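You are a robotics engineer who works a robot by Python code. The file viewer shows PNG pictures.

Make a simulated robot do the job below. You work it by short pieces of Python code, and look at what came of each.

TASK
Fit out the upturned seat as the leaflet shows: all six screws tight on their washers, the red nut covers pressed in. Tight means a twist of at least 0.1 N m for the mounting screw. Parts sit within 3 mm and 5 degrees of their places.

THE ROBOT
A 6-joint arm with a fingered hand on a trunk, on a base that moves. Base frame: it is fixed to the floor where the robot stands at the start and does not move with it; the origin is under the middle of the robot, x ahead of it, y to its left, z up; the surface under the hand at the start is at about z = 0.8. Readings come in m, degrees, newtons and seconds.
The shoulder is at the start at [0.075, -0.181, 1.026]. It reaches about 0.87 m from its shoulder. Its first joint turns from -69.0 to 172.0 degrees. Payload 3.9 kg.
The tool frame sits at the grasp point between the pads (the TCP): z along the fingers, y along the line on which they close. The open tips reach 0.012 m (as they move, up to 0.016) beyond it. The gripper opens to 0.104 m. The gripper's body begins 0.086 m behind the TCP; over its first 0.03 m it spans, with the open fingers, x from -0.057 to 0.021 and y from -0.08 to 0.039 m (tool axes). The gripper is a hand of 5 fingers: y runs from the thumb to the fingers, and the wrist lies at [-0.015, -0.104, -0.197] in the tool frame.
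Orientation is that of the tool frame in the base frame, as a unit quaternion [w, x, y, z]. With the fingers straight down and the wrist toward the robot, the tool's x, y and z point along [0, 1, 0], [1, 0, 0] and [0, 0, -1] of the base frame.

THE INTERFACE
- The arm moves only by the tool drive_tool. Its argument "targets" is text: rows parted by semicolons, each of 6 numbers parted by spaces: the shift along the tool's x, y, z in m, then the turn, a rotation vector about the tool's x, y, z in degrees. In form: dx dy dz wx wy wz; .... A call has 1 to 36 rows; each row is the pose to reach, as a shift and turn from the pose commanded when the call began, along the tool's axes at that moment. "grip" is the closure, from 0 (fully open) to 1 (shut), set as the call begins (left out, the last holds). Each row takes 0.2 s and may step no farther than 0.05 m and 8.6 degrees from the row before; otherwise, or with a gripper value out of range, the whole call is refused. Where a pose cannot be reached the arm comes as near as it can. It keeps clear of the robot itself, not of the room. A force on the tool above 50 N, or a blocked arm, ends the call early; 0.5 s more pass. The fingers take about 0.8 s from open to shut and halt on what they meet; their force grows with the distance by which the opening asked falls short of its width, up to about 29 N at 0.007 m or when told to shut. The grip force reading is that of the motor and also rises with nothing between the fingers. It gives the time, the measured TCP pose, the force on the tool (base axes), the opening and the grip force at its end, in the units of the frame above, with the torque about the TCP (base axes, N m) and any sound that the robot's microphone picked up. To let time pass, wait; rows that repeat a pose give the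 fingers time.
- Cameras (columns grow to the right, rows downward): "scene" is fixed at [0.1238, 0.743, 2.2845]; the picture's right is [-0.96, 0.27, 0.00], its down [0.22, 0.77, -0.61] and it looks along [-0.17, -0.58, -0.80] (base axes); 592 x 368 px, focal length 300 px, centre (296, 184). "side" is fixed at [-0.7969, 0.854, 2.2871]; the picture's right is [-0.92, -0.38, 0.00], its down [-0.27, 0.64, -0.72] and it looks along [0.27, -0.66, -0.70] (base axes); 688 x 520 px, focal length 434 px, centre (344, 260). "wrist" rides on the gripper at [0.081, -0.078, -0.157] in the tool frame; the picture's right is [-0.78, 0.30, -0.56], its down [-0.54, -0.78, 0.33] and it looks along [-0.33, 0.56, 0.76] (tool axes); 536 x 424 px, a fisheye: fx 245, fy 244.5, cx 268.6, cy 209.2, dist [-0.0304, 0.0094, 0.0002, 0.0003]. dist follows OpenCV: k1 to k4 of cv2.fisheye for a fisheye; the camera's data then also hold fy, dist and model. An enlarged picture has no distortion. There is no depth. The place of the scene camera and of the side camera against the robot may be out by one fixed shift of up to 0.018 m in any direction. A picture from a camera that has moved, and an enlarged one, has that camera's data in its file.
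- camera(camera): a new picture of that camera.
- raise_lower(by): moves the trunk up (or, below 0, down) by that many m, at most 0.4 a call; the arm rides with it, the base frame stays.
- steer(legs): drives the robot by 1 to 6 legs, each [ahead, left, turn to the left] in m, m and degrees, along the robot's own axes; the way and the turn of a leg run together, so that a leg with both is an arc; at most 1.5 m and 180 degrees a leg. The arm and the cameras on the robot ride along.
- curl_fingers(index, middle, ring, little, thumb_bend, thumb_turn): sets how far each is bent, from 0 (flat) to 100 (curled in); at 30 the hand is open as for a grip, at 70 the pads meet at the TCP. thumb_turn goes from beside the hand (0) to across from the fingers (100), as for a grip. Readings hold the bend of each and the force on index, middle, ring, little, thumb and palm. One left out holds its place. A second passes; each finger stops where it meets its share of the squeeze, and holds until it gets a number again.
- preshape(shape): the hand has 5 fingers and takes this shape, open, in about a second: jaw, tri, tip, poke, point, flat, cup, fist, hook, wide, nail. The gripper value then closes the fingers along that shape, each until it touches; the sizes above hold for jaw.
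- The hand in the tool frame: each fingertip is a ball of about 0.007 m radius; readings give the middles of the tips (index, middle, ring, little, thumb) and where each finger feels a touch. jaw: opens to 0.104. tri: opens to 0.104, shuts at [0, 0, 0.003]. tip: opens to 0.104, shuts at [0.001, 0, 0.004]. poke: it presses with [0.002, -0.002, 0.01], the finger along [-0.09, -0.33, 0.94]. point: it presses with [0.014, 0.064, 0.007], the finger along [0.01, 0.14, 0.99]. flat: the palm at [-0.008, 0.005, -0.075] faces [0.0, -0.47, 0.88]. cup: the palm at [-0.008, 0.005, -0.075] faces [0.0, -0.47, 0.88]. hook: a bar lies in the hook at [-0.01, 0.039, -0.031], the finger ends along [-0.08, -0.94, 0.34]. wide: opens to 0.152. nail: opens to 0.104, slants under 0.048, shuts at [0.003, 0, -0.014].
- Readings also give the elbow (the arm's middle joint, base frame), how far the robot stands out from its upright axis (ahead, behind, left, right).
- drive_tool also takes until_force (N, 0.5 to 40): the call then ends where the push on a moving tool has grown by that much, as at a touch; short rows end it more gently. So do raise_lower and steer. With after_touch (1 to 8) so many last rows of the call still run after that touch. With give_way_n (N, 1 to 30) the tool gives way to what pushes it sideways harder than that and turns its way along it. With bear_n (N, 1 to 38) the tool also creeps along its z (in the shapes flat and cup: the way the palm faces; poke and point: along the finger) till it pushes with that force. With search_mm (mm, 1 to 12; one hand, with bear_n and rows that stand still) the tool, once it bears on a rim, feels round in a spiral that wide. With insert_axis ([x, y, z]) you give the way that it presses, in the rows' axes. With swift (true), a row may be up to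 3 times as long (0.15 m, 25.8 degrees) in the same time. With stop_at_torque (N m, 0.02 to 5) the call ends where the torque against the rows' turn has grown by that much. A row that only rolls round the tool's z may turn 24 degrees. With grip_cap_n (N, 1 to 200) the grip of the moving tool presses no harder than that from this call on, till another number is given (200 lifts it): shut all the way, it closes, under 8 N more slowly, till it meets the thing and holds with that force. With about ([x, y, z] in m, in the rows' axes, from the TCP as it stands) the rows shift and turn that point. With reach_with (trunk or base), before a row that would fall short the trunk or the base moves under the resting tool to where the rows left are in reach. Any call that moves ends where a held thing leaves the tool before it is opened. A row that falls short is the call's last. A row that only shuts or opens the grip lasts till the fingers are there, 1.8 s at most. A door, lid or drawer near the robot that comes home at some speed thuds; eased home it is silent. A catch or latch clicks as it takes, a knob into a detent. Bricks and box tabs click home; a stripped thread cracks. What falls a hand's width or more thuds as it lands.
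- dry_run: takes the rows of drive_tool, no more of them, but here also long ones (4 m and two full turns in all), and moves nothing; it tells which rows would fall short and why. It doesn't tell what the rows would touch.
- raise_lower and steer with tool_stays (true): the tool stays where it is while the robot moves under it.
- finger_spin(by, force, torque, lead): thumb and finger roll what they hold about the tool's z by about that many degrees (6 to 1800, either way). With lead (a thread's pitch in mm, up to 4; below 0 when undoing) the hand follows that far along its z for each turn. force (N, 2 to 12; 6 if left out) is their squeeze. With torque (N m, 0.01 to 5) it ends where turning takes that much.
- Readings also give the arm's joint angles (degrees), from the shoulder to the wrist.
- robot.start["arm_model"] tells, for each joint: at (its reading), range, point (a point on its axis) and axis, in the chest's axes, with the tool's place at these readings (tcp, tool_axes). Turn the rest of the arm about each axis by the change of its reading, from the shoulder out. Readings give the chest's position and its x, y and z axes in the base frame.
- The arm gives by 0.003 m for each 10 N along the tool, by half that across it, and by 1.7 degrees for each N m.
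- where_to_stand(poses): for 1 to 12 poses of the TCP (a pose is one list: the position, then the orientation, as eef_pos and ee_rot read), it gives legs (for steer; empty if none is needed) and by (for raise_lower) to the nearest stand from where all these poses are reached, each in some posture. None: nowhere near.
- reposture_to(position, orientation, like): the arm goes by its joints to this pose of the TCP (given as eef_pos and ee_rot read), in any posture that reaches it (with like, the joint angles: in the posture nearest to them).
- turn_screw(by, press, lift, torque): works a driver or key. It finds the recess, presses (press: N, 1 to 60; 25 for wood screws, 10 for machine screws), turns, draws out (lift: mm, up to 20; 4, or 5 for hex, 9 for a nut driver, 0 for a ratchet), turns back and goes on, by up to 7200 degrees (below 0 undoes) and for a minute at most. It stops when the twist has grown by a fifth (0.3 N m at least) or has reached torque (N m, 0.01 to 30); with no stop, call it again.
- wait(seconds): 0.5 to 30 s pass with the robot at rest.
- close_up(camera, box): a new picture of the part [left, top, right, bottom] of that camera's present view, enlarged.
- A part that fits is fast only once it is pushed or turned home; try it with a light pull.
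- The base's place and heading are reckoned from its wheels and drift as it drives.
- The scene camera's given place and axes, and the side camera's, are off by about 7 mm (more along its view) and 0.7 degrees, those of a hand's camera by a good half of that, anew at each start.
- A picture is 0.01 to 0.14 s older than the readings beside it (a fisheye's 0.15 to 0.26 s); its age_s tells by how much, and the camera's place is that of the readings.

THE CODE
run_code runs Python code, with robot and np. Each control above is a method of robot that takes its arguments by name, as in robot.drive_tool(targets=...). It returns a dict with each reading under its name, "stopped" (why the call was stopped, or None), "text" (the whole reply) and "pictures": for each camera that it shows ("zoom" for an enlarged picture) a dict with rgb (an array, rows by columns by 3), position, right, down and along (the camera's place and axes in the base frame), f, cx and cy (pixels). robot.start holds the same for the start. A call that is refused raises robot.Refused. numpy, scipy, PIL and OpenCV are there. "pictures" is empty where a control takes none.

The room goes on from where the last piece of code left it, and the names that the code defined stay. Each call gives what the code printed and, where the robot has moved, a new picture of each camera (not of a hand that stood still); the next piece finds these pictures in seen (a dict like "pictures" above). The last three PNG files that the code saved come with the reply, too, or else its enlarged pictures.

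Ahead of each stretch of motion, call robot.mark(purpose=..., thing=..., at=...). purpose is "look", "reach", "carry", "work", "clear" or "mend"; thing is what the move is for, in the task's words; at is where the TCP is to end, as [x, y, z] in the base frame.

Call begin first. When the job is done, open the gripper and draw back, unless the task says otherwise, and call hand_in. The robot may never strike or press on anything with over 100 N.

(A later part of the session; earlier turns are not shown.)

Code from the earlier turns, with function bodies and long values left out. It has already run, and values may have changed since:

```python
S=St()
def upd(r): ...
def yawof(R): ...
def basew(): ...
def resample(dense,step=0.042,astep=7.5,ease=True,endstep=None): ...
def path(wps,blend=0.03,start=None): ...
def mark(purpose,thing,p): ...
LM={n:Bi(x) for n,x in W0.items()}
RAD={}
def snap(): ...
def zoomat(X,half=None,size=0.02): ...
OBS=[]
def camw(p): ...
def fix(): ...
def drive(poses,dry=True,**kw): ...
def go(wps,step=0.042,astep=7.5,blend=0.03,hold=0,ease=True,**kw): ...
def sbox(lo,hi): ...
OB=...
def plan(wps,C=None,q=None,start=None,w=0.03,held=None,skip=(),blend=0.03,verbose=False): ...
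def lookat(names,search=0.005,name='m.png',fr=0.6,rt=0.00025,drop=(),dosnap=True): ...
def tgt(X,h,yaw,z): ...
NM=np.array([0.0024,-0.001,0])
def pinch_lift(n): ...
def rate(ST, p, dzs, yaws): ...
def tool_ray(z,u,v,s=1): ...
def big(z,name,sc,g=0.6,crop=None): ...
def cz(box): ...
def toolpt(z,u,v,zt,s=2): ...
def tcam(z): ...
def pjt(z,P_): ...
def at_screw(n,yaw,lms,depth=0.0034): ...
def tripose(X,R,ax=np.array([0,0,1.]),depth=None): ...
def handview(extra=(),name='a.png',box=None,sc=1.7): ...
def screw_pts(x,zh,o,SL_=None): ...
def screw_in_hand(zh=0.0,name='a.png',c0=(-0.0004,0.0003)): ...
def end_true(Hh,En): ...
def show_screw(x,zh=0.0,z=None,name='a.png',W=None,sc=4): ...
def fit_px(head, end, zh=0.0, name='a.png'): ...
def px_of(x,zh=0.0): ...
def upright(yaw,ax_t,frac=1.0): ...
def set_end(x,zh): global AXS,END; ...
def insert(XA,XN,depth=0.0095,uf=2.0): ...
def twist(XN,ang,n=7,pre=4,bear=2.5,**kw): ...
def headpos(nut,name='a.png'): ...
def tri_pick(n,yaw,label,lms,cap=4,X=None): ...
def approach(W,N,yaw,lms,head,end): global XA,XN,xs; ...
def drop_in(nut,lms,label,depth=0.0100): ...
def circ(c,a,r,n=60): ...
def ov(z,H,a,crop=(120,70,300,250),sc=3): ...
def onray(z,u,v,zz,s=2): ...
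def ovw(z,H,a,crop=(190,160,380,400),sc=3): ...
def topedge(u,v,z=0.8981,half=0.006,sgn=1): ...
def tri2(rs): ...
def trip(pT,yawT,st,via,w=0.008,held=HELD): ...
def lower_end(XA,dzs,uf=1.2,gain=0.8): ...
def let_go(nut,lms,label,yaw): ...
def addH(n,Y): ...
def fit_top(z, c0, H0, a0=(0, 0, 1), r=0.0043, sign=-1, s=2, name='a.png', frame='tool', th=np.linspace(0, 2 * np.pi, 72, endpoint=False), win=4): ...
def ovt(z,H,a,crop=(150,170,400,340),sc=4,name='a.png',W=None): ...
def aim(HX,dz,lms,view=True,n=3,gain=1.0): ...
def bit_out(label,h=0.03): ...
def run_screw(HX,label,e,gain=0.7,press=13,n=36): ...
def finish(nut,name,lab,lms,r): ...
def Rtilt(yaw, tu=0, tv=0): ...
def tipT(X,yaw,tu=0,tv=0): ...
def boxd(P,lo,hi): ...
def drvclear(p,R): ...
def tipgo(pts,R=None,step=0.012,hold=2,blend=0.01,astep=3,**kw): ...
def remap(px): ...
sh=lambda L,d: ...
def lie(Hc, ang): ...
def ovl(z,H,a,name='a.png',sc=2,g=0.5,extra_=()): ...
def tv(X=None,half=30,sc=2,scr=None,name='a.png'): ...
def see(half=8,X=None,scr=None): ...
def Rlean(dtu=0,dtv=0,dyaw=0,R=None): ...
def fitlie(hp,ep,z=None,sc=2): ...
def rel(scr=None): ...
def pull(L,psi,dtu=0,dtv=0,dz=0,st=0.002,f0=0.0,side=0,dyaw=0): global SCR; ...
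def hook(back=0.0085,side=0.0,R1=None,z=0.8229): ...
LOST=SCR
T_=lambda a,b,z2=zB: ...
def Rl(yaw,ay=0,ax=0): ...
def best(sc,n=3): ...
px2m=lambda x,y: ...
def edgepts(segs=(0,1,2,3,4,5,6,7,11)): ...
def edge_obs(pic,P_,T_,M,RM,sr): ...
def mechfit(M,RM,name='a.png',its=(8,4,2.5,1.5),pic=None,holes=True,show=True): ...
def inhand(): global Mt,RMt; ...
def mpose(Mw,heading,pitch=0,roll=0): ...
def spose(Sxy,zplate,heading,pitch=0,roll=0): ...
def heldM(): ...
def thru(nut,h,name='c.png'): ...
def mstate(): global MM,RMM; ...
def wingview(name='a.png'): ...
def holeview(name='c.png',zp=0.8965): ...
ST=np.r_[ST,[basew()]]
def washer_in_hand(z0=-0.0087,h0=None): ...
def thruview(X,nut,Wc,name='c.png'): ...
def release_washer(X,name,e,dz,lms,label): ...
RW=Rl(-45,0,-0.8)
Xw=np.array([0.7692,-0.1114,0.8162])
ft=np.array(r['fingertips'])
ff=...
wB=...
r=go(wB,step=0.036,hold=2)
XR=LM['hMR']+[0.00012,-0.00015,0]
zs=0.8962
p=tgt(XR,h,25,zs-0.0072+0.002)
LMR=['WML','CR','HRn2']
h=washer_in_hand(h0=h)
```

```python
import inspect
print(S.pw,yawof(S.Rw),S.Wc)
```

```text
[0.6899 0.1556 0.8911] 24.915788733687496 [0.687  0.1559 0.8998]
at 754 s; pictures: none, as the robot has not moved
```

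```python
lookat(['WML','CR','HRn2'])
h=washer_in_hand(h0=np.array([0.0016,-0.0026,-0.0087]))
S.Wc=S.pw+S.Rw@h; print(S.Wc, LM['MR_near'],LM['WML'],LM['ML_near'],LM['CR'])
X=np.array([0.6864,0.1572,0.8963])
thruview(X,'MR_near',S.Wc)
```

```text
WML [-1.1  0.1] r9.05 f0.72 | HRn2 [-1.4  1.4] r4.29 f0.94 | 
used ['WML', 'HRn2'] | cmd [0.6899 0.1556 0.8911]
dc [0.04 6.7  2.4  4.25 6.84 2.46] sd [0.43 0.35 0.78 0.89 0.75 1.13] rms mm 0.06 tips [1.7 0.5 1.2] T [ 1.8 -4.8  0.   0.  -0.  16.9]
 view 236 dv [ 0.45 -0.32  0.47 -0.86 -0.89 -0.03] rms 0.00 2
tool [0.69   0.1555 0.8911] yaw 24.93 z [-0.0005  0.0053 -1.    ] vs reading mm [ 0.6  0.  -0.4]
washer in hand [ 1.59 -2.54 -8.7 ] r 9.12 f 0.57
[0.687  0.1558 0.8998] [0.6866 0.1571 0.8932] [0.6876 0.3066 0.8962] [0.6869 0.3071 0.8933] [0.5823 0.0574 0.8932]
px/mm 36.36363636363637 cam [-0.103  0.032  0.148]
at 754 s; pictures: m.png, w.png, c.png
```

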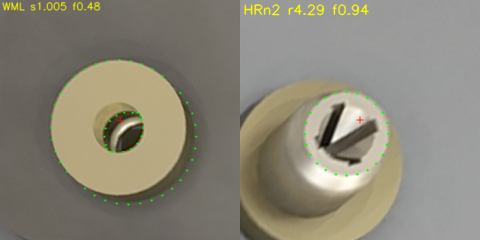

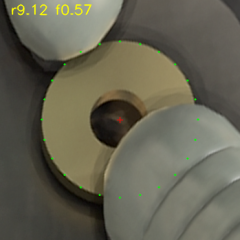

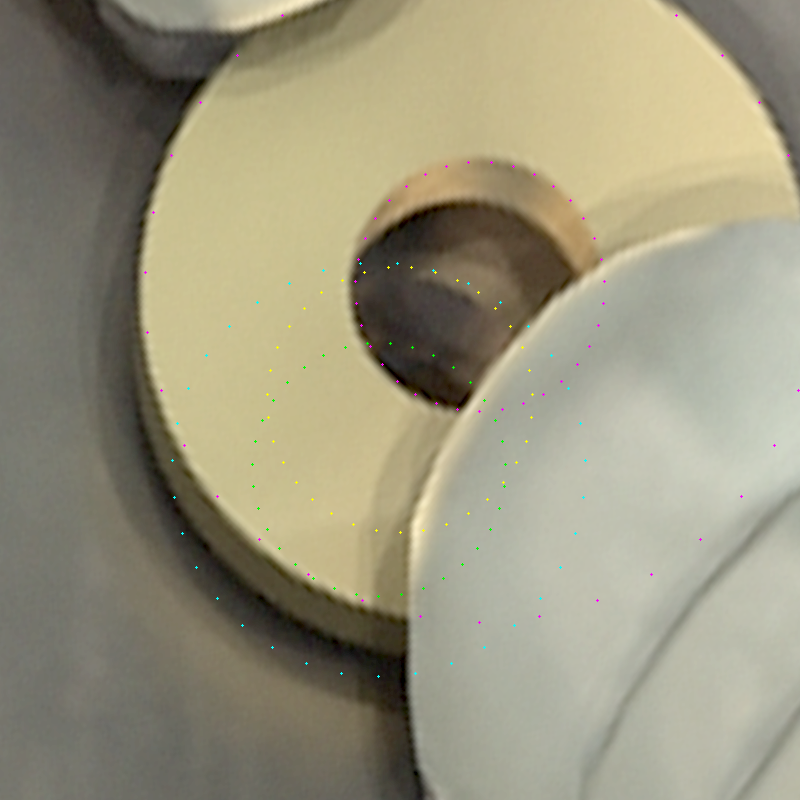

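```python
X=np.array([0.6864,0.1571,0.8963])
mark('carry','washer on the mechanism\'s right hole',S.pw+[-0.0006,0.0012,-0.0017])
e=S.Wc-X
p=S.pw-np.r_[e[:2],0]; R0=S.Rw
drive([(p+[0,0,0.0002],R0),(p-[0,0,0.0013],R0),(p-[0,0,0.0013],R0)],dry=False)
lookat(['CR','HRn2'],drop=('WML',))
h=washer_in_hand(h0=np.array([0.0016,-0.0026,-0.0087]))
S.Wc=S.pw+S.Rw@h; print(S.Wc)
thruview(X,'MR_near',S.Wc)
```

```text
t 754.9 stopped: None | tcp [0.6892 0.1583 0.8904] yaw 25.0 z [ 0.001  0.004 -1.   ] F [0.3, 0.0, -0.6] T [0.01, 0.01, 0.02] w 0.0109 gf 4.9 ff [4.8, 0.0, 0.1, 0.0, 4.8, 0.0] q [ 10.  20.   0.  96.  13. -68.  12.] 
   > touch: [[-0.0014, 0.0064, -0.0069], -, -, -, [-0.0004, -0.0103, -0.0066]]
HRn2 [0.5 1.6] r4.29 f0.94 | 
used ['HRn2'] | cmd [0.6894 0.1568 0.8898]
dc [0.04 6.7  2.41 4.25 6.85 2.46] sd [0.43 0.35 0.78 0.89 0.75 1.13] rms mm 0.06 tips [1.7 0.5 1.2] T [ 1.7 -4.8  0.   0.  -0.  16.5]
 view 237 dv [-0.5  -0.67  0.24 -0.9   0.27 -1.12] rms 0.00 1
tool [0.6903 0.1561 0.8899] yaw 24.89 z [ 0.0001  0.0056 -1.    ] vs reading mm [ 1.2 -2.  -0.6]
washer in hand [ 1.58 -2.55 -8.7 ] r 9.12 f 0.56
[0.6873 0.1564 0.8986]
px/mm 36.36363636363637 cam [-0.103  0.033  0.147]
at 755 s; pictures: scene, wrist, side, m.png, w.png, c.png
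```

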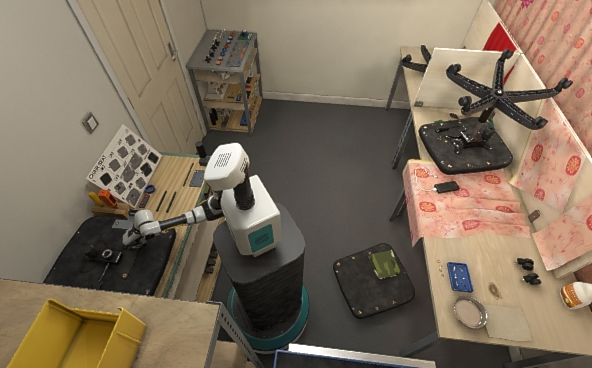

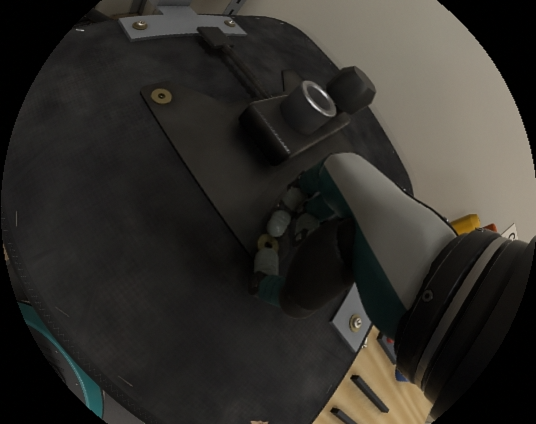

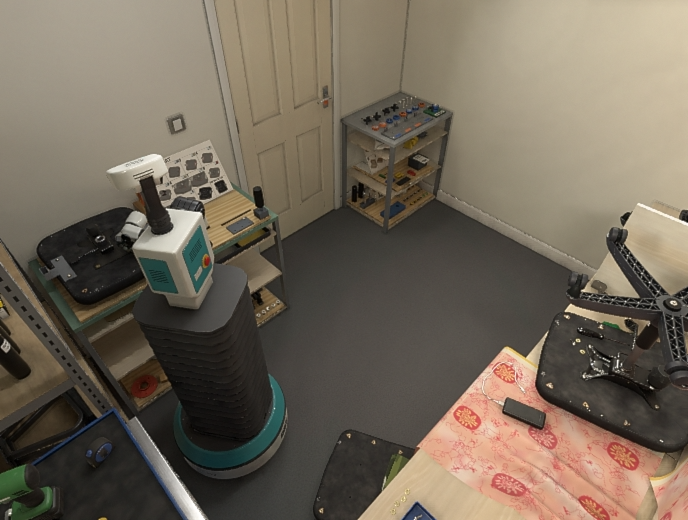

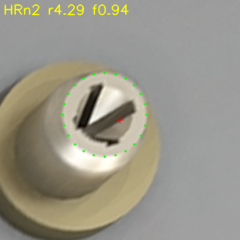

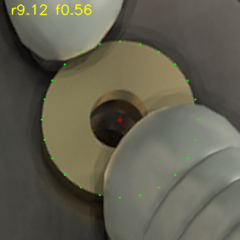

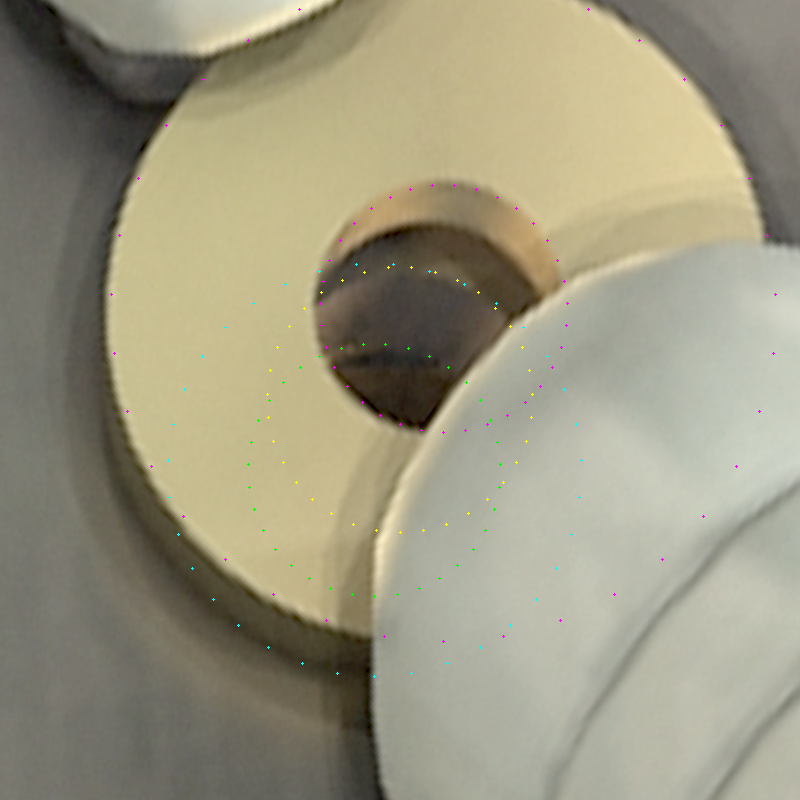

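```python
e=S.Wc-X; print(e*1000)
m=release_washer(X,'WMR',e,0.0008,['CR','HRn2'],'washer on the mechanism\'s right hole')
thruview(X,'MR_near',m['Y'])
```

```text
[ 0.8668 -0.6687  2.2824]
t 755.8 stopped: None | tcp [0.6882 0.1577 0.8905] yaw 24.9 z [ 0.     0.006 -1.   ] F [-0.8, -0.5, 1.7] T [0.01, -0.01, 0.0] w 0.0108 gf 5.4 ff [5.8, 0.0, 0.0, 0.0, 5.1, 0.1] q [ 10.  20.   0.  96.  13. -68.  13.] 
   > touch: [[-0.0002, 0.0082, -0.0071], -, -, -, [-0.0012, -0.0095, -0.0065]]
t 756.9 stopped: None | tcp [0.688  0.1576 0.89  ] yaw 24.9 z [ 0.     0.006 -1.   ] F [0.4, 0.6, 0.3] T [-0.02, -0.02, 0.04] w 0.022 gf 0.2 ff [1.3, 0.1, 0.1, 0.0, 0.1, 0.0] q [ 10.  20.   0.  96.  13. -68.  13.] 
   > mean force: [-0.2, -0.11, 0.83]
   > touch: [[0.0065, 0.0138, -0.0071], -, -, -, -]
t 758.6 stopped: None | tcp [0.6881 0.1567 0.9265] yaw 24.9 z [-0.     0.004 -1.   ] F [0.0, -0.6, -0.3] T [-0.01, -0.03, 0.0] w 0.0224 gf 0.0 ff [0.1, 0.0, 0.0, 0.0, 0.1, 0.1] q [ 11.  22.   0. 101.  15. -74.  14.] 
   > mean force: [-0.35, -0.01, -0.02]
CR [-0.2 -2.1] r3.63 f0.97 | HRn2 [ 0.  -1.9] r4.34 f0.94 | 
used ['CR', 'HRn2'] | cmd [0.6894 0.1568 0.9251]
dc [0.03 6.71 2.37 4.31 6.85 2.4 ] sd [0.43 0.35 0.78 0.88 0.75 1.12] rms mm 0.06 tips [1.7 0.5 1.2] T [ 1.5 -4.2  0.   0.  -0.  16.2]
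 view 238 dv [ 0.17  1.03 -0.24  1.48 -0.78  0.02] rms 0.01 2
tool [0.6875 0.1579 0.9255] yaw 25.03 z [ 0.0025  0.008  -1.    ] vs reading mm [-0.4  0.8 -1. ]
washer-aim [-1.0331  1.3196  1.6   ] 0.008991061675507952 1.0
px/mm 36.36363636363637 cam [-0.106  0.034  0.182]
at 759 s; pictures: scene, wrist, side, m.png, c.png
```

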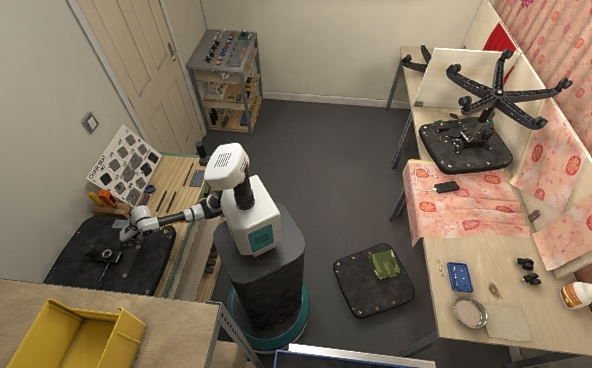

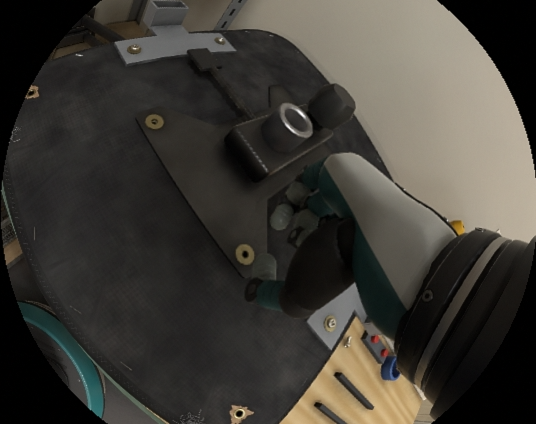

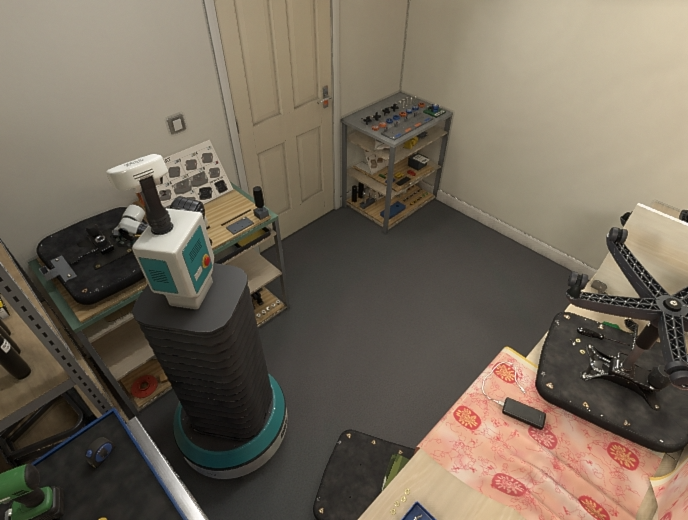

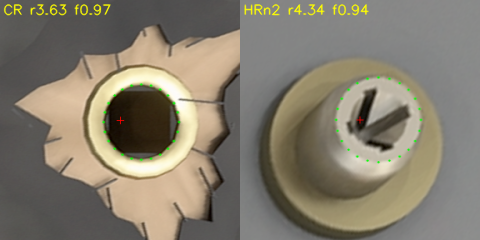

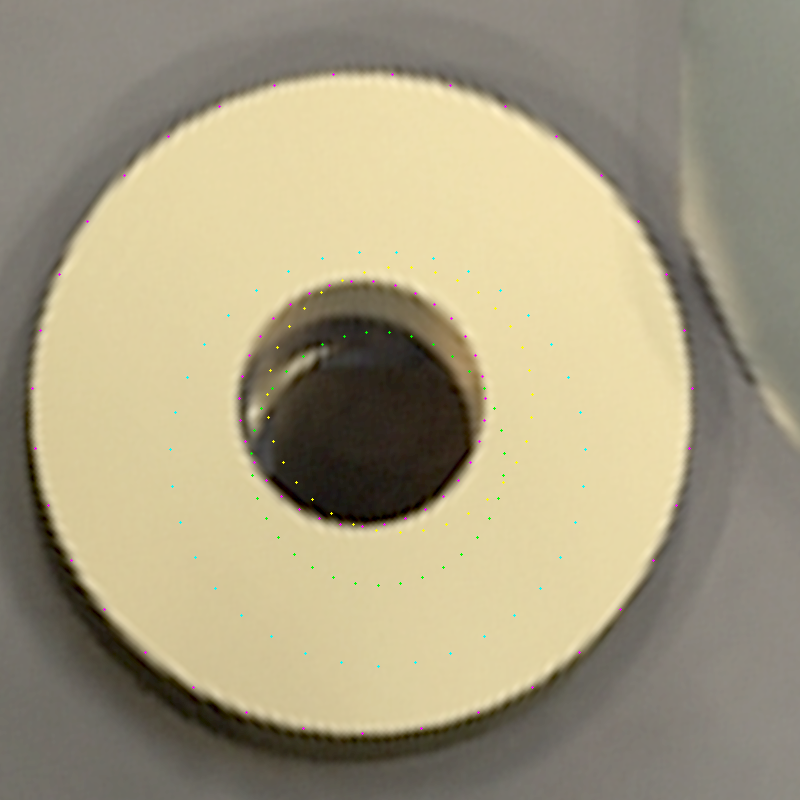

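```python
z=zoomat(np.array([0.76,-0.10,0.82]),half=55); big(z,'a.png',2,0.7); S.zA=z
z2=zoomat(LOST[0]+LOST[1]*0.008,half=14); S.zt=z2; ovl(z2,*LOST,name='b.png')
print(camw(z)[0])
```

```text
[0.5806 0.1915 1.0785]
at 759 s; pictures: a.png, b.png
```

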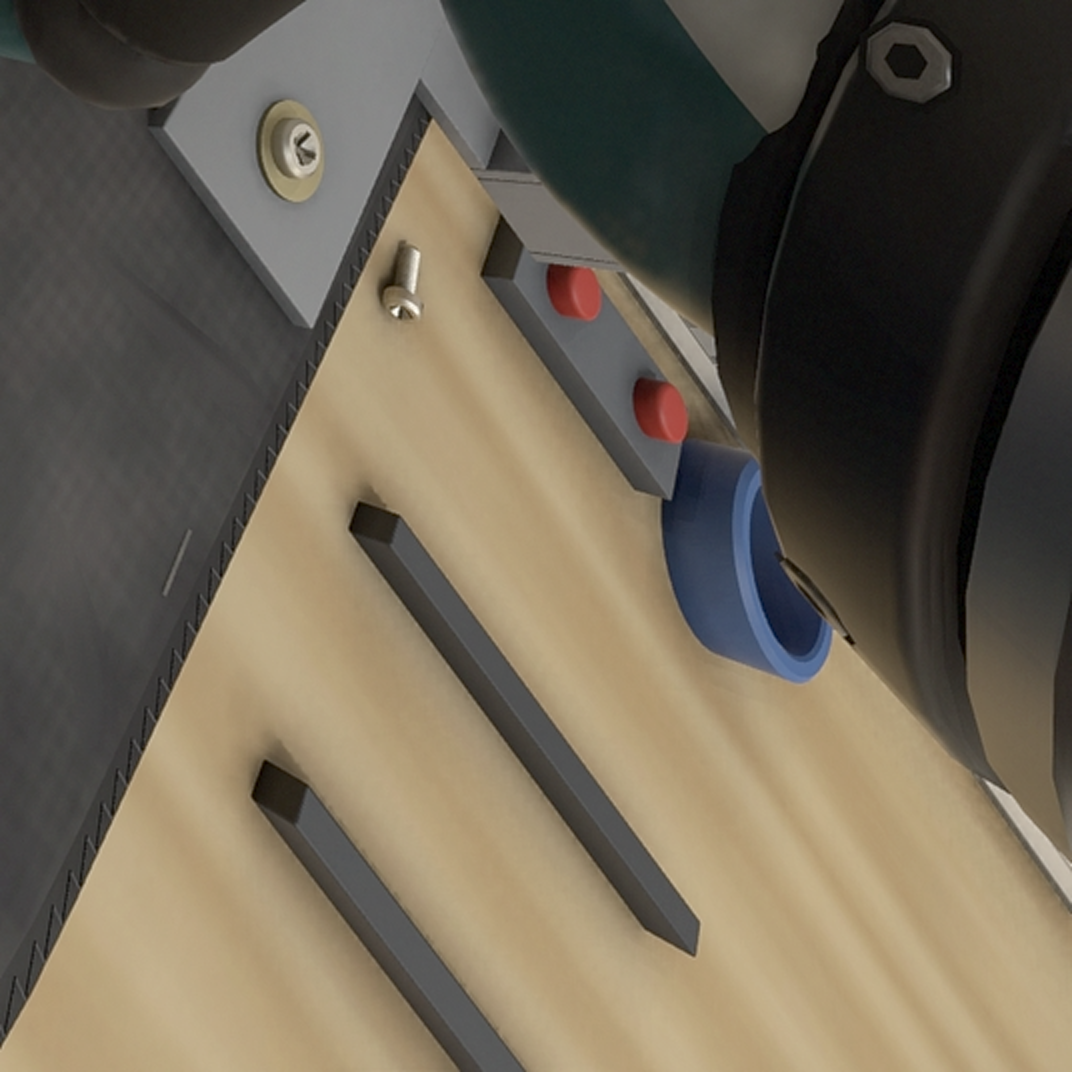

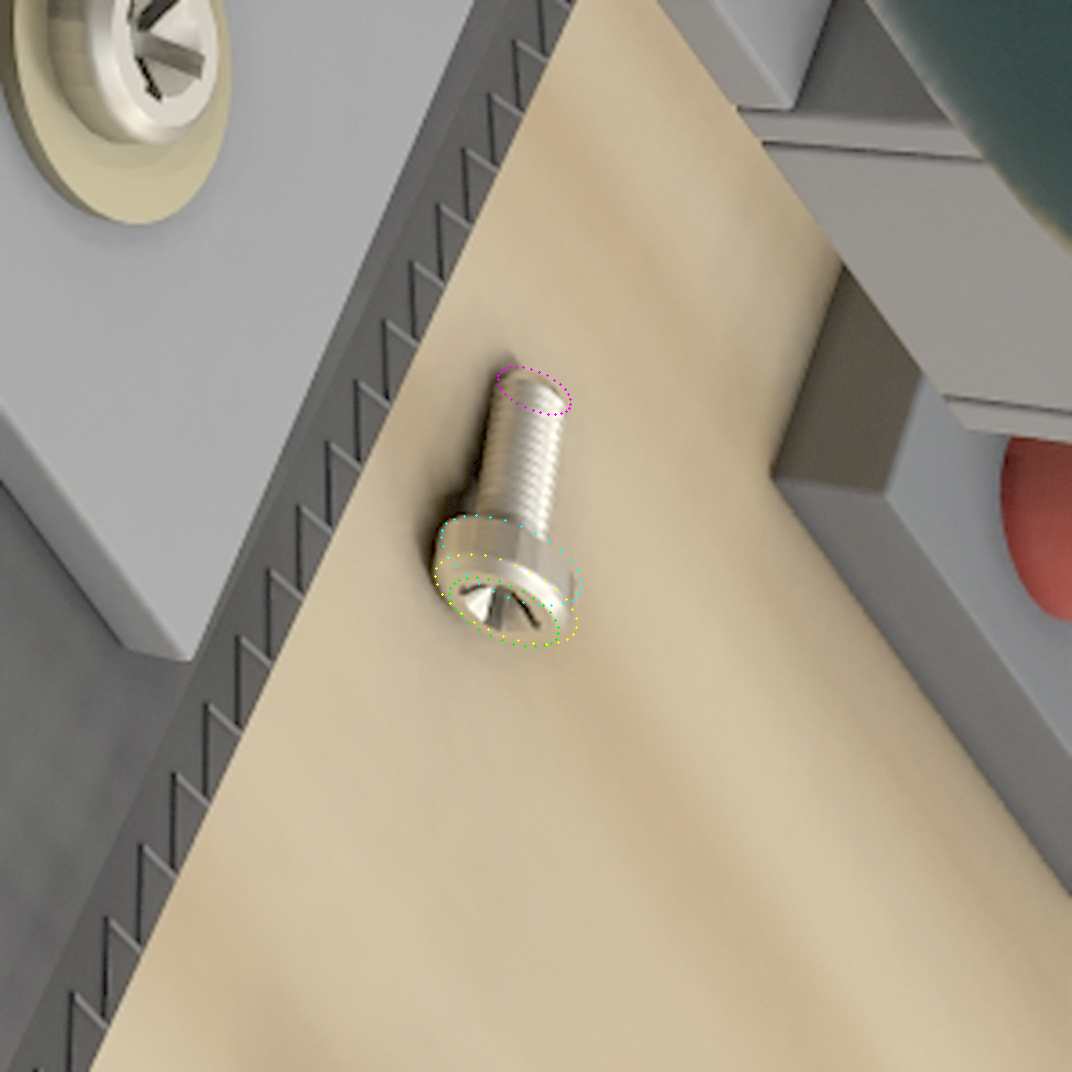

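```python
for px,zz in [((402,513),0.8285),((391,542),0.8285),((362,502),0.8145),((349,530),0.8145),((700,925),0.8285),((697,955),0.8285),((308,790),0.8285),((299,825),0.8285),((268,760),0.8145),((483,272),0.8145),((500,220),0.8145),((516,278),0.826),((487,168),0.893),((308,325),0.898)]:
    print(px,onray(S.zA,*px,zz,2).round(4))
z=cz([235,140,365,320]); S.zf=z; big(z,'a.png',2,0.5); print(z['rgb'].shape)
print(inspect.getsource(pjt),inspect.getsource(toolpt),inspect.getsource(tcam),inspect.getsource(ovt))
```

```text
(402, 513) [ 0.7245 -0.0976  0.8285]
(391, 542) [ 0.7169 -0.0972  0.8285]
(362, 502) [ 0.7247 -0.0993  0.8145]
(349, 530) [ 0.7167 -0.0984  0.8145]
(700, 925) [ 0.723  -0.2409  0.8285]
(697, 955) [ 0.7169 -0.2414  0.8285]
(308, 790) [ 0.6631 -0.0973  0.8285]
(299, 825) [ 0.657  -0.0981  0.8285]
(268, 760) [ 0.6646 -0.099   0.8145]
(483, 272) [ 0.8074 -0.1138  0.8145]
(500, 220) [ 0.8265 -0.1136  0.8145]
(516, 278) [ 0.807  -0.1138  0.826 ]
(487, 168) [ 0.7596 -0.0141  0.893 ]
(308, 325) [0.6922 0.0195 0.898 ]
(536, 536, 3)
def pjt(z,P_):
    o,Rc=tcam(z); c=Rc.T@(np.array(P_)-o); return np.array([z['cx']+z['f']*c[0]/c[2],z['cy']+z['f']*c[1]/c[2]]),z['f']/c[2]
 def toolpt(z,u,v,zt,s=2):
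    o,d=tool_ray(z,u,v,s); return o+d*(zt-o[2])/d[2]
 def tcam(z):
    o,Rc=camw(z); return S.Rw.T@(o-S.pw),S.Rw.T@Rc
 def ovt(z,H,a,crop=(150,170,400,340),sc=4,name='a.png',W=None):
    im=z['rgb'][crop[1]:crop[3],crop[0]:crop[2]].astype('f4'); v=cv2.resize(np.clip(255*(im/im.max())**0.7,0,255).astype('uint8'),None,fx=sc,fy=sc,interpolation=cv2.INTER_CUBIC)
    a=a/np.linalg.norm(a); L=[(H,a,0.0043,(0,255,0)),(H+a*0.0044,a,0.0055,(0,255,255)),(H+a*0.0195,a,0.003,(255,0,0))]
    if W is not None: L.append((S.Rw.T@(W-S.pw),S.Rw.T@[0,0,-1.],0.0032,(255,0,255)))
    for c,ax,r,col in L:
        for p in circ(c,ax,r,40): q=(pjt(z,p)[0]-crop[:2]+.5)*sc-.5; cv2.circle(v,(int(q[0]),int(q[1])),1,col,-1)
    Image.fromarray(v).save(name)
at 759 s; pictures: a.png
```

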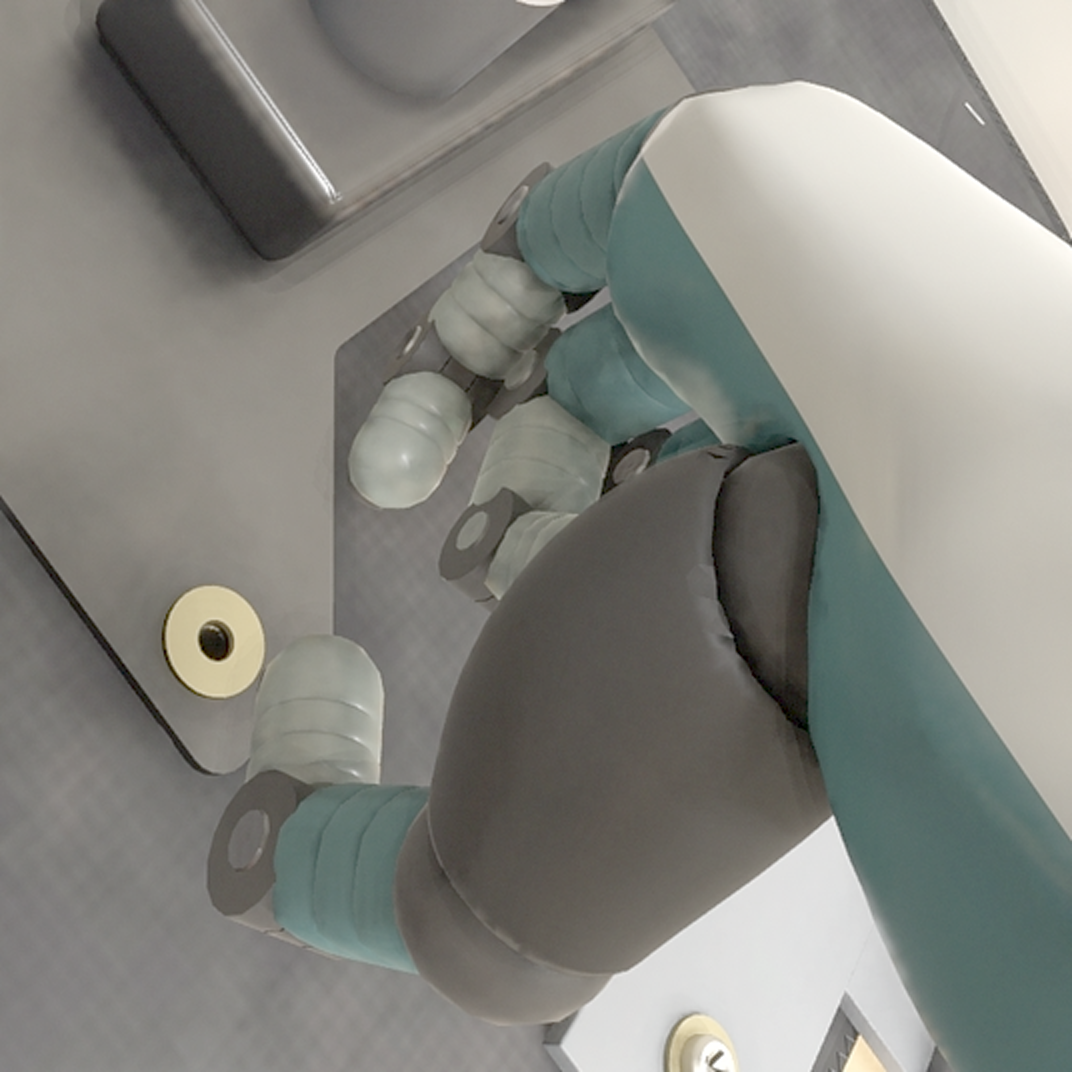

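```python
def onx(z,u,v,x,s=2):
    o,d=tool_ray(z,u,v,s); return o+d*(x-o[0])/d[0]
for n,px,x in [('iPIP',(512,208),0.012),('iDIP',(412,342),0.011),('itip',(400,455),0.0035),('mPIP',(520,372),-0.002),('mDIP',(473,530),-0.002),('rPIP',(632,465),-0.019),('tIP',(249,838),0.012),('ttip',(322,690),0.003),('tMCP',(505,915),0.003)]:
    print(n,(onx(S.zf,*px,x)*1000).round(1))
print([ (k,type(v)) for k,v in OB.items()][:2])
P=np.array([[0.749,-0.0375,0.893],[0.76,-0.03,0.9],[0.752,-0.03,0.9],[0.76,-0.04,0.9],[0.76,-0.02,0.885],[0.76,-0.02,0.94]]); print(OB['tubeR'](P)); 
for v in (-0.03,-0.02,-0.01,0,0.01): print(v,[OB['seat'](np.array([[0.74,v,zz]]))[0].round(4) for zz in (0.82,0.85,0.89)])
```

```text
iPIP [ 12.   45.5 -40.5]
iDIP [ 11.   30.1 -22.9]
itip [  3.5  17.4 -16.2]
mPIP [ -2.   29.6 -32. ]
mDIP [ -2.    3.1 -31.3]
rPIP [-19.   21.7 -39. ]
tIP [ 12.  -43.7 -26.8]
ttip [  3.  -19.4 -15.2]
tMCP [  3.  -49.5 -60.6]
[('table', <class 'function'>), ('seat', <class 'function'>)]
[ 0.004 -0.007  0.001  0.003 -0.007  0.011]
-0.03 [np.float64(0.03), np.float64(0.03), np.float64(0.03)]
-0.02 [np.float64(0.02), np.float64(0.02), np.float64(0.02)]
-0.01 [np.float64(0.01), np.float64(0.01), np.float64(0.01)]
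0 [np.float64(0.0), np.float64(0.0), np.float64(0.0)]
0.01 [np.float64(-0.01), np.float64(-0.01), np.float64(-0.004)]
at 759 s; pictures: none, as the robot has not moved
```

```python
OB['rail']=sbox([0.7165,-0.242,0.8],[0.725,-0.0972,0.8285]); OB['rail2']=sbox([0.6565,-0.242,0.8],[0.665,-0.0972,0.8285]); OB['covh']=sbox([0.806,-0.205,0.8],[0.828,-0.1135,0.8262])
def tiphand(w):
    # w: half gap between the pads
    return [('itip',(0.004,w+0.007,0.004),0.007),('ttip',(0.001,-w-0.007,0.003),0.0075),('iDIP',(0.004,w+0.016,-0.012),0.009),('iPIP',(0.004,w+0.027,-0.035),0.010),('iMCP',(0.004,0.028,-0.075),0.014),
     ('mPIP',(-0.010,0.0296,-0.032),0.0095),('mDIP',(-0.010,0.003,-0.031),0.009),('rPIP',(-0.027,0.0217,-0.039),0.0095),('rDIP',(-0.027,-0.003,-0.038),0.009),('lPIP',(-0.042,0.012,-0.05),0.009),('lDIP',(-0.039,-0.006,-0.048),0.008),('lMCP',(-0.045,0.02,-0.085),0.013),
     ('tIP',(0.003,-w-0.026,-0.018),0.012),('tMCP',(0.003,-w-0.036,-0.055),0.014),('tMC',(0.003,-0.040,-0.075),0.019),('tMC2',(0.0,-0.035,-0.098),0.021),('heel',(0.0,-0.058,-0.118),0.022),('heel2',(-0.03,-0.058,-0.118),0.022),('wr',(-0.015,-0.07,-0.15),0.043),('wr2',(-0.015,-0.104,-0.197),0.045),('cam',(0.078,-0.085,-0.165),0.03)]
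def clr2(p,R,w,top=5,skip=()):
    H_=tiphand(w); P=np.array([p+R@np.array(h[1]) for h in H_]); r=np.array([h[2] for h in H_]); out=[]
    for n,f in OB.items():
        if n in skip: continue
        d=f(P)-r
        if n in('table','seat'): d[:2]=9
        k=d.argmin(); out.append((d[k],n,H_[k][0]))
    return ', '.join('%s %.1f(%s)'%(n,d*1000,t) for d,n,t in sorted(out)[:top])
PIN=np.array([0.0025,0,0.0035])
Hl,al=LOST; hdg=np.degrees(np.arctan2(al[1],al[0])); Gp=Hl+al*0.0025; Gp[2]=0.8145+0.0075
for ay in(20,25,30,35):
    for dy in (0,6):
        R=Rl(hdg-90+dy,ay); print(ay,dy,clr2(Gp-R@PIN,R,0.011))
print(ST.shape,ST.min(0),ST.max(0))
```

```text
20 0 tubeR -7.2(tMCP), table 13.6(iDIP), rail 14.5(rPIP), seat 23.3(heel2), covh 27.3(itip)
20 6 tubeR -2.0(tMCP), table 13.6(iDIP), rail 15.2(rDIP), covh 25.8(itip), seat 27.4(tMCP)
25 0 tubeR -2.5(tMCP), rail 10.3(rPIP), table 13.2(iDIP), seat 19.7(heel2), covh 27.3(itip)
25 6 tubeR -0.0(tIP), rail 11.0(rPIP), table 13.2(iDIP), seat 24.4(wr), covh 25.8(itip)
30 0 tubeR -1.4(tIP), rail 6.1(rPIP), table 12.7(iDIP), seat 14.0(wr), covh 27.4(itip)
30 6 tubeR 0.3(tIP), rail 6.6(rPIP), table 12.7(iDIP), seat 19.1(wr), covh 25.8(itip)
35 0 tubeR -1.2(tIP), rail 1.9(rPIP), seat 6.9(wr), table 12.1(iDIP), covh 27.4(itip)
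35 6 tubeR 0.7(tIP), rail 2.2(rPIP), table 12.1(iDIP), seat 13.5(wr), covh 25.8(itip)
(211, 3) [-0.02  0.06  5.  ] [ 0.15  0.17 70.  ]
at 759 s; pictures: none, as the robot has not moved
```

```python
OB['tubeR']=sbox([0.750,-0.0375,0.888],[0.815,0.0,0.934])
for ay in(22,26,30):
    for dy in (0,5):
        for ax in (0,-5,5):
            R=Rl(hdg-90+dy,ay,ax); print(ay,dy,ax,clr2(Gp-R@PIN,R,0.011,top=3))
b=basew(); ST=np.array([[u,v,h] for u in np.arange(-0.02,0.161,0.03) for v in np.arange(0.0,0.181,0.03) for h in np.arange(-10,81,5)]+[list(b)])
Rp=Rl(hdg-90+4,28); sc=rate(ST,Gp-Rp@PIN,[0,0.05,0.12],[Rp]); print(best(sc[:,0],8))
```

```text
22 0 0 tubeR -3.8(tMC), rail 12.9(rPIP), table 13.4(iDIP)
22 0 -5 tubeR -6.6(tMC), seat 11.1(heel2), table 12.4(tIP)
22 0 5 tubeR -2.3(tMCP), table 11.1(iDIP), rail 11.1(rPIP)
22 5 0 tubeR 0.5(tMC), table 13.4(iDIP), rail 13.5(rPIP)
22 5 -5 tubeR -2.2(tMC), table 12.4(tIP), rail 14.8(rDIP)
22 5 5 tubeR 0.9(tMCP), table 11.1(iDIP), rail 11.9(rPIP)
26 0 0 tubeR 0.7(tMC), rail 9.5(rPIP), table 13.1(iDIP)
26 0 -5 tubeR -1.7(tMC), seat 8.2(heel2), rail 11.1(rPIP)
26 0 5 tubeR 1.1(tMCP), rail 7.7(rPIP), table 10.8(iDIP)
26 5 0 tubeR 5.0(tMCP), rail 10.0(rPIP), table 13.1(iDIP)
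26 5 -5 tubeR 2.6(tMC), rail 11.4(rPIP), seat 11.8(wr)
26 5 5 tubeR 4.6(tMCP), rail 8.4(rPIP), table 10.8(iDIP)
30 0 0 tubeR 5.2(tMC), rail 6.1(rPIP), table 12.7(iDIP)
30 0 -5 tubeR 3.1(tMC), seat 4.1(wr), rail 7.7(rPIP)
30 0 5 rail 4.3(rPIP), tubeR 4.9(tMCP), table 10.4(iDIP)
30 5 0 rail 6.5(rPIP), tubeR 8.9(tMCP), table 12.7(iDIP)
30 5 -5 seat 6.8(wr), tubeR 7.4(tMC), rail 7.9(rPIP)
30 5 5 rail 4.9(rPIP), tubeR 8.6(tMCP), table 10.4(iDIP)
([([0.07, 0.18, 25.0], 37), ([0.1, 0.18, 20.0], 36), ([0.07, 0.15, 25.0], 36), ([0.07, 0.18, 20.0], 36), ([0.04, 0.18, 35.0], 35), ([0.07, 0.12, 25.0], 35), ([0.04, 0.15, 30.0], 35), ([0.04, 0.12, 30.0], 35)], 'here', 30)
at 759 s; pictures: none, as the robot has not moved
```

```python
for nut in('MR_near','ML_near'):
  for yw in(-20,0,15,30,45,60,75,90):
    R=Rl(yw,-46); G=LM[nut]*[1,1,0]+[0,0,0.908]
    sc=rate(ST,G-R@PIN,[0,0.03,0.08],[R]); print(nut,yw,best(sc[:,0],2),'|',clr2(G-R@PIN,R,0.006,top=3))
```

```text
MR_near -20 ([([0.04, 0.18, 35.0], 19), ([-0.02, 0.18, 50.0], 18)], 'here', 15) | seat 14.7(iDIP), mbox 24.2(iPIP), sock 26.6(iMCP)
MR_near 0 ([([-0.02, 0.18, 40.0], 31), ([-0.02, 0.15, 45.0], 29)], 'here', 19) | seat 14.7(iDIP), mbox 19.3(iPIP), sock 38.3(iMCP)
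MR_near 15 ([([-0.02, 0.18, 45.0], 35), ([-0.02, 0.15, 45.0], 35)], 'here', 19) | seat 14.7(iDIP), mbox 23.3(iPIP), sock 52.5(iPIP)
MR_near 30 ([([-0.02, 0.18, 45.0], 41), ([-0.02, 0.12, 50.0], 40)], 'here', 21) | seat 14.7(iDIP), mbox 32.1(iPIP), sock 59.7(iPIP)
MR_near 45 ([([-0.02, 0.0, 60.0], 43), ([-0.02, 0.06, 55.0], 43)], 'here', 25) | seat 14.7(iDIP), mbox 41.5(mPIP), sock 68.3(mPIP)
MR_near 60 ([([-0.02, 0.0, 55.0], 40), ([0.01, 0.0, 55.0], 39)], 'here', 30) | seat 14.7(iDIP), mbox 48.5(iDIP), sock 75.9(mPIP)
MR_near 75 ([([-0.02, 0.18, 30.0], 39), ([0.01, 0.18, 30.0], 37)], 'here', 25) | seat 14.7(iDIP), mbox 53.9(itip), sock 84.4(rPIP)
MR_near 90 ([([-0.02, 0.15, 30.0], 41), ([-0.02, 0.12, 35.0], 39)], 'here', 21) | seat 14.7(iDIP), mbox 56.7(itip), sock 88.9(itip)
ML_near -20 ([([0.13, 0.18, 40.0], 8), ([0.04, 0.18, 60.0], 8)], 'here', -9) | seat 14.7(iDIP), lever 26.9(iPIP), shelf1 38.2(wr2)
ML_near 0 ([([-0.02, 0.18, 60.0], 24), ([0.01, 0.18, 55.0], 23)], 'here', -9) | seat 14.7(iDIP), lever 34.3(iPIP), mbox 54.6(itip)
ML_near 15 ([([-0.02, 0.18, 55.0], 33), ([-0.02, 0.15, 60.0], 31)], 'here', 7) | seat 14.7(iDIP), lever 42.5(iPIP), mbox 57.5(itip)
ML_near 30 ([([-0.02, 0.06, 65.0], 38), ([-0.02, 0.15, 60.0], 37)], 'here', 7) | seat 14.7(iDIP), lever 52.3(mPIP), mbox 60.8(itip)
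ML_near 45 ([([-0.02, 0.03, 70.0], 43), ([-0.02, 0.0, 75.0], 43)], 'here', 7) | seat 14.7(iDIP), lever 59.2(iDIP), mbox 64.2(itip)
ML_near 60 ([([0.01, 0.03, 70.0], 43), ([0.04, 0.03, 70.0], 42)], 'here', 10) | seat 14.7(iDIP), mbox 61.3(ttip), lever 62.2(itip)
ML_near 75 ([([0.04, 0.0, 65.0], 38), ([0.04, 0.03, 65.0], 38)], 'here', 15) | seat 14.7(iDIP), mbox 57.9(ttip), lever 65.4(itip)
ML_near 90 ([([-0.02, 0.15, 45.0], 39), ([0.01, 0.15, 45.0], 38)], 'here', 23) | seat 14.7(iDIP), mbox 54.9(ttip), lever 67.0(ttip)
at 759 s; pictures: none, as the robot has not moved
```

```python
Rp=Rl(hdg-90+3,29); Pp=Gp-Rp@PIN; zt_=Rp[:,2]
Pa=Pp-zt_*0.035+[0,-0.004,0]
mid=(np.array([0.70,0.04,1.0]),Rl(-25,10))
w1=[(S.pw+[0,0,0.03],S.Rw),mid]
w2=[(Pp-zt_*0.13+[0,-0.015,0.01],Rp),(Pa,Rp)]
print(plan(w1)); q1,p1=S.planq,S.planp
print(plan(w2,q=q1,start=p1,w=0.011,skip=('tubeR',)))
for p,R in resample(path(w2+[(Pp,Rp)],0.03,p1),0.02,5): print(p.round(3),round(yawof(R)),clr2(p,R,0.011,top=2))
```

```text
n 9 margin 27 err 0.0001 elbow_z 1.04 maxdq 9 det -26..-15 q [  3.  41.   0. 111.  11. -88.  72.]
    mbox 0.042(tip@0), sock 0.043(hand3@0), seat 0.057(tip@0), tubeR 0.079(tip@8)
n 12 margin 28 err 0.0001 elbow_z 1.05 maxdq 11 det -30..-13 q [  6.  31.   0.  72. -15. -72. 129.]
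    seat 0.026(arm6@11), rail 0.039(tip@11), rail2 0.041(hand6@11), table 0.045(tip@11)
[0.7   0.034 0.998] -27 tubeR 68.1(itip), seat 107.7(iDIP)
[0.701 0.022 0.994] -32 tubeR 60.2(itip), seat 103.7(iDIP)
[0.701 0.01  0.989] -36 tubeR 54.7(itip), seat 99.8(iDIP)
[ 0.701 -0.002  0.985] -41 tubeR 51.3(itip), seat 95.9(tIP)
[ 0.702 -0.015  0.981] -46 tubeR 48.1(itip), seat 91.3(tIP)
[ 0.702 -0.027  0.976] -50 tubeR 45.0(itip), seat 86.8(tIP)
[ 0.702 -0.039  0.972] -55 tubeR 44.0(itip), seat 83.0(tIP)
[ 0.703 -0.052  0.968] -60 tubeR 46.9(itip), seat 80.5(tIP)
[ 0.703 -0.064  0.963] -64 tubeR 52.2(ttip), seat 79.5(tIP)
[ 0.703 -0.076  0.959] -69 tubeR 51.9(ttip), seat 80.1(tIP)
[ 0.704 -0.088  0.954] -74 tubeR 53.8(ttip), seat 81.8(tIP)
[ 0.707 -0.1    0.944] -78 tubeR 55.4(ttip), seat 81.1(tIP)
[ 0.715 -0.104  0.927] -81 tubeR 45.4(tIP), seat 73.0(tIP)
[ 0.723 -0.101  0.91 ] -81 tubeR 35.8(tIP), seat 61.4(tIP)
[ 0.731 -0.098  0.892] -81 tubeR 27.1(tIP), seat 52.2(tIP)
[ 0.74  -0.095  0.875] -81 tubeR 18.5(tIP), rail 43.5(itip)
[ 0.749 -0.091  0.858] -81 tubeR 13.8(tIP), rail 35.1(itip)
[ 0.758 -0.088  0.841] -81 tubeR 10.5(tMCP), rail 23.7(rPIP)
[ 0.764 -0.085  0.829] -81 tubeR 6.0(tMCP), rail 11.9(rPIP)
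[ 0.767 -0.084  0.824] -81 tubeR 6.7(tMCP), rail 7.1(rPIP)
at 759 s; pictures: none, as the robot has not moved
```

```python
mark('reach','screw lying on the bench',Pp)
go(w1)
r=upd(robot.preshape(shape='tip')); print(r['fingertips'],r['bend'])
r=go(w2,grip=0.79,hold=2); print(r['fingertips'],r['bend'])
snap(); fix()
z=zoomat(Hl+al*0.008,half=22); S.zt=z; ovl(z,Hl,al,name='b.png')
z=zoomat(Hl+al*0.008,half=75); big(z,'a.png',1.6,0.7)
```

```text
t 761.0 stopped: None | tcp [0.6999 0.0431 1.0014] yaw -25.0 z [ 0.072  0.152 -0.986] F [-0.2, 0.6, 0.1] T [0.01, 0.02, 0.01] w 0.0224 gf 0.1 ff [0.0, 0.0, 0.1, 0.0, 0.1, 0.0] q [  4.  40.   0. 112.  10. -90.  72.] 
[[-0.0006, 0.0561, 0.0032], [-0.009, -0.0039, -0.0468], [-0.0247, -0.0075, -0.0547], [-0.0356, -0.0083, -0.0617], [0.0007, -0.0587, 0.0017]] [32.0, 93.0, 95.0, 96.0, 34.0, 97.0]
t 765.3 stopped: None | tcp [ 0.7492 -0.0911  0.8536] yaw -81.6 z [ 0.477  0.066 -0.877] F [0.9, -0.8, 0.3] T [0.02, -0.01, 0.01] w 0.0199 gf 0.2 ff [0.0, 0.1, 0.1, 0.1, 0.0, 0.0] q [  5.  31.   0.  73. -15. -73. 129.] 
   > mean force: [0.31, -0.18, -0.4]
[[-0.0006, 0.018, 0.0035], [-0.009, -0.0039, -0.0468], [-0.0246, -0.0064, -0.0566], [-0.0376, -0.0075, -0.0623], [0.0004, -0.0187, 0.0026]] [61.0, 93.0, 95.0, 96.0, 62.0, 100.0]
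tool [ 0.7498 -0.0931  0.8541] yaw -81.58 z [ 0.477   0.0659 -0.8764] vs reading mm [ 0.5 -2.   0.5]
at 765 s; pictures: scene, wrist, side, b.png, a.png
```

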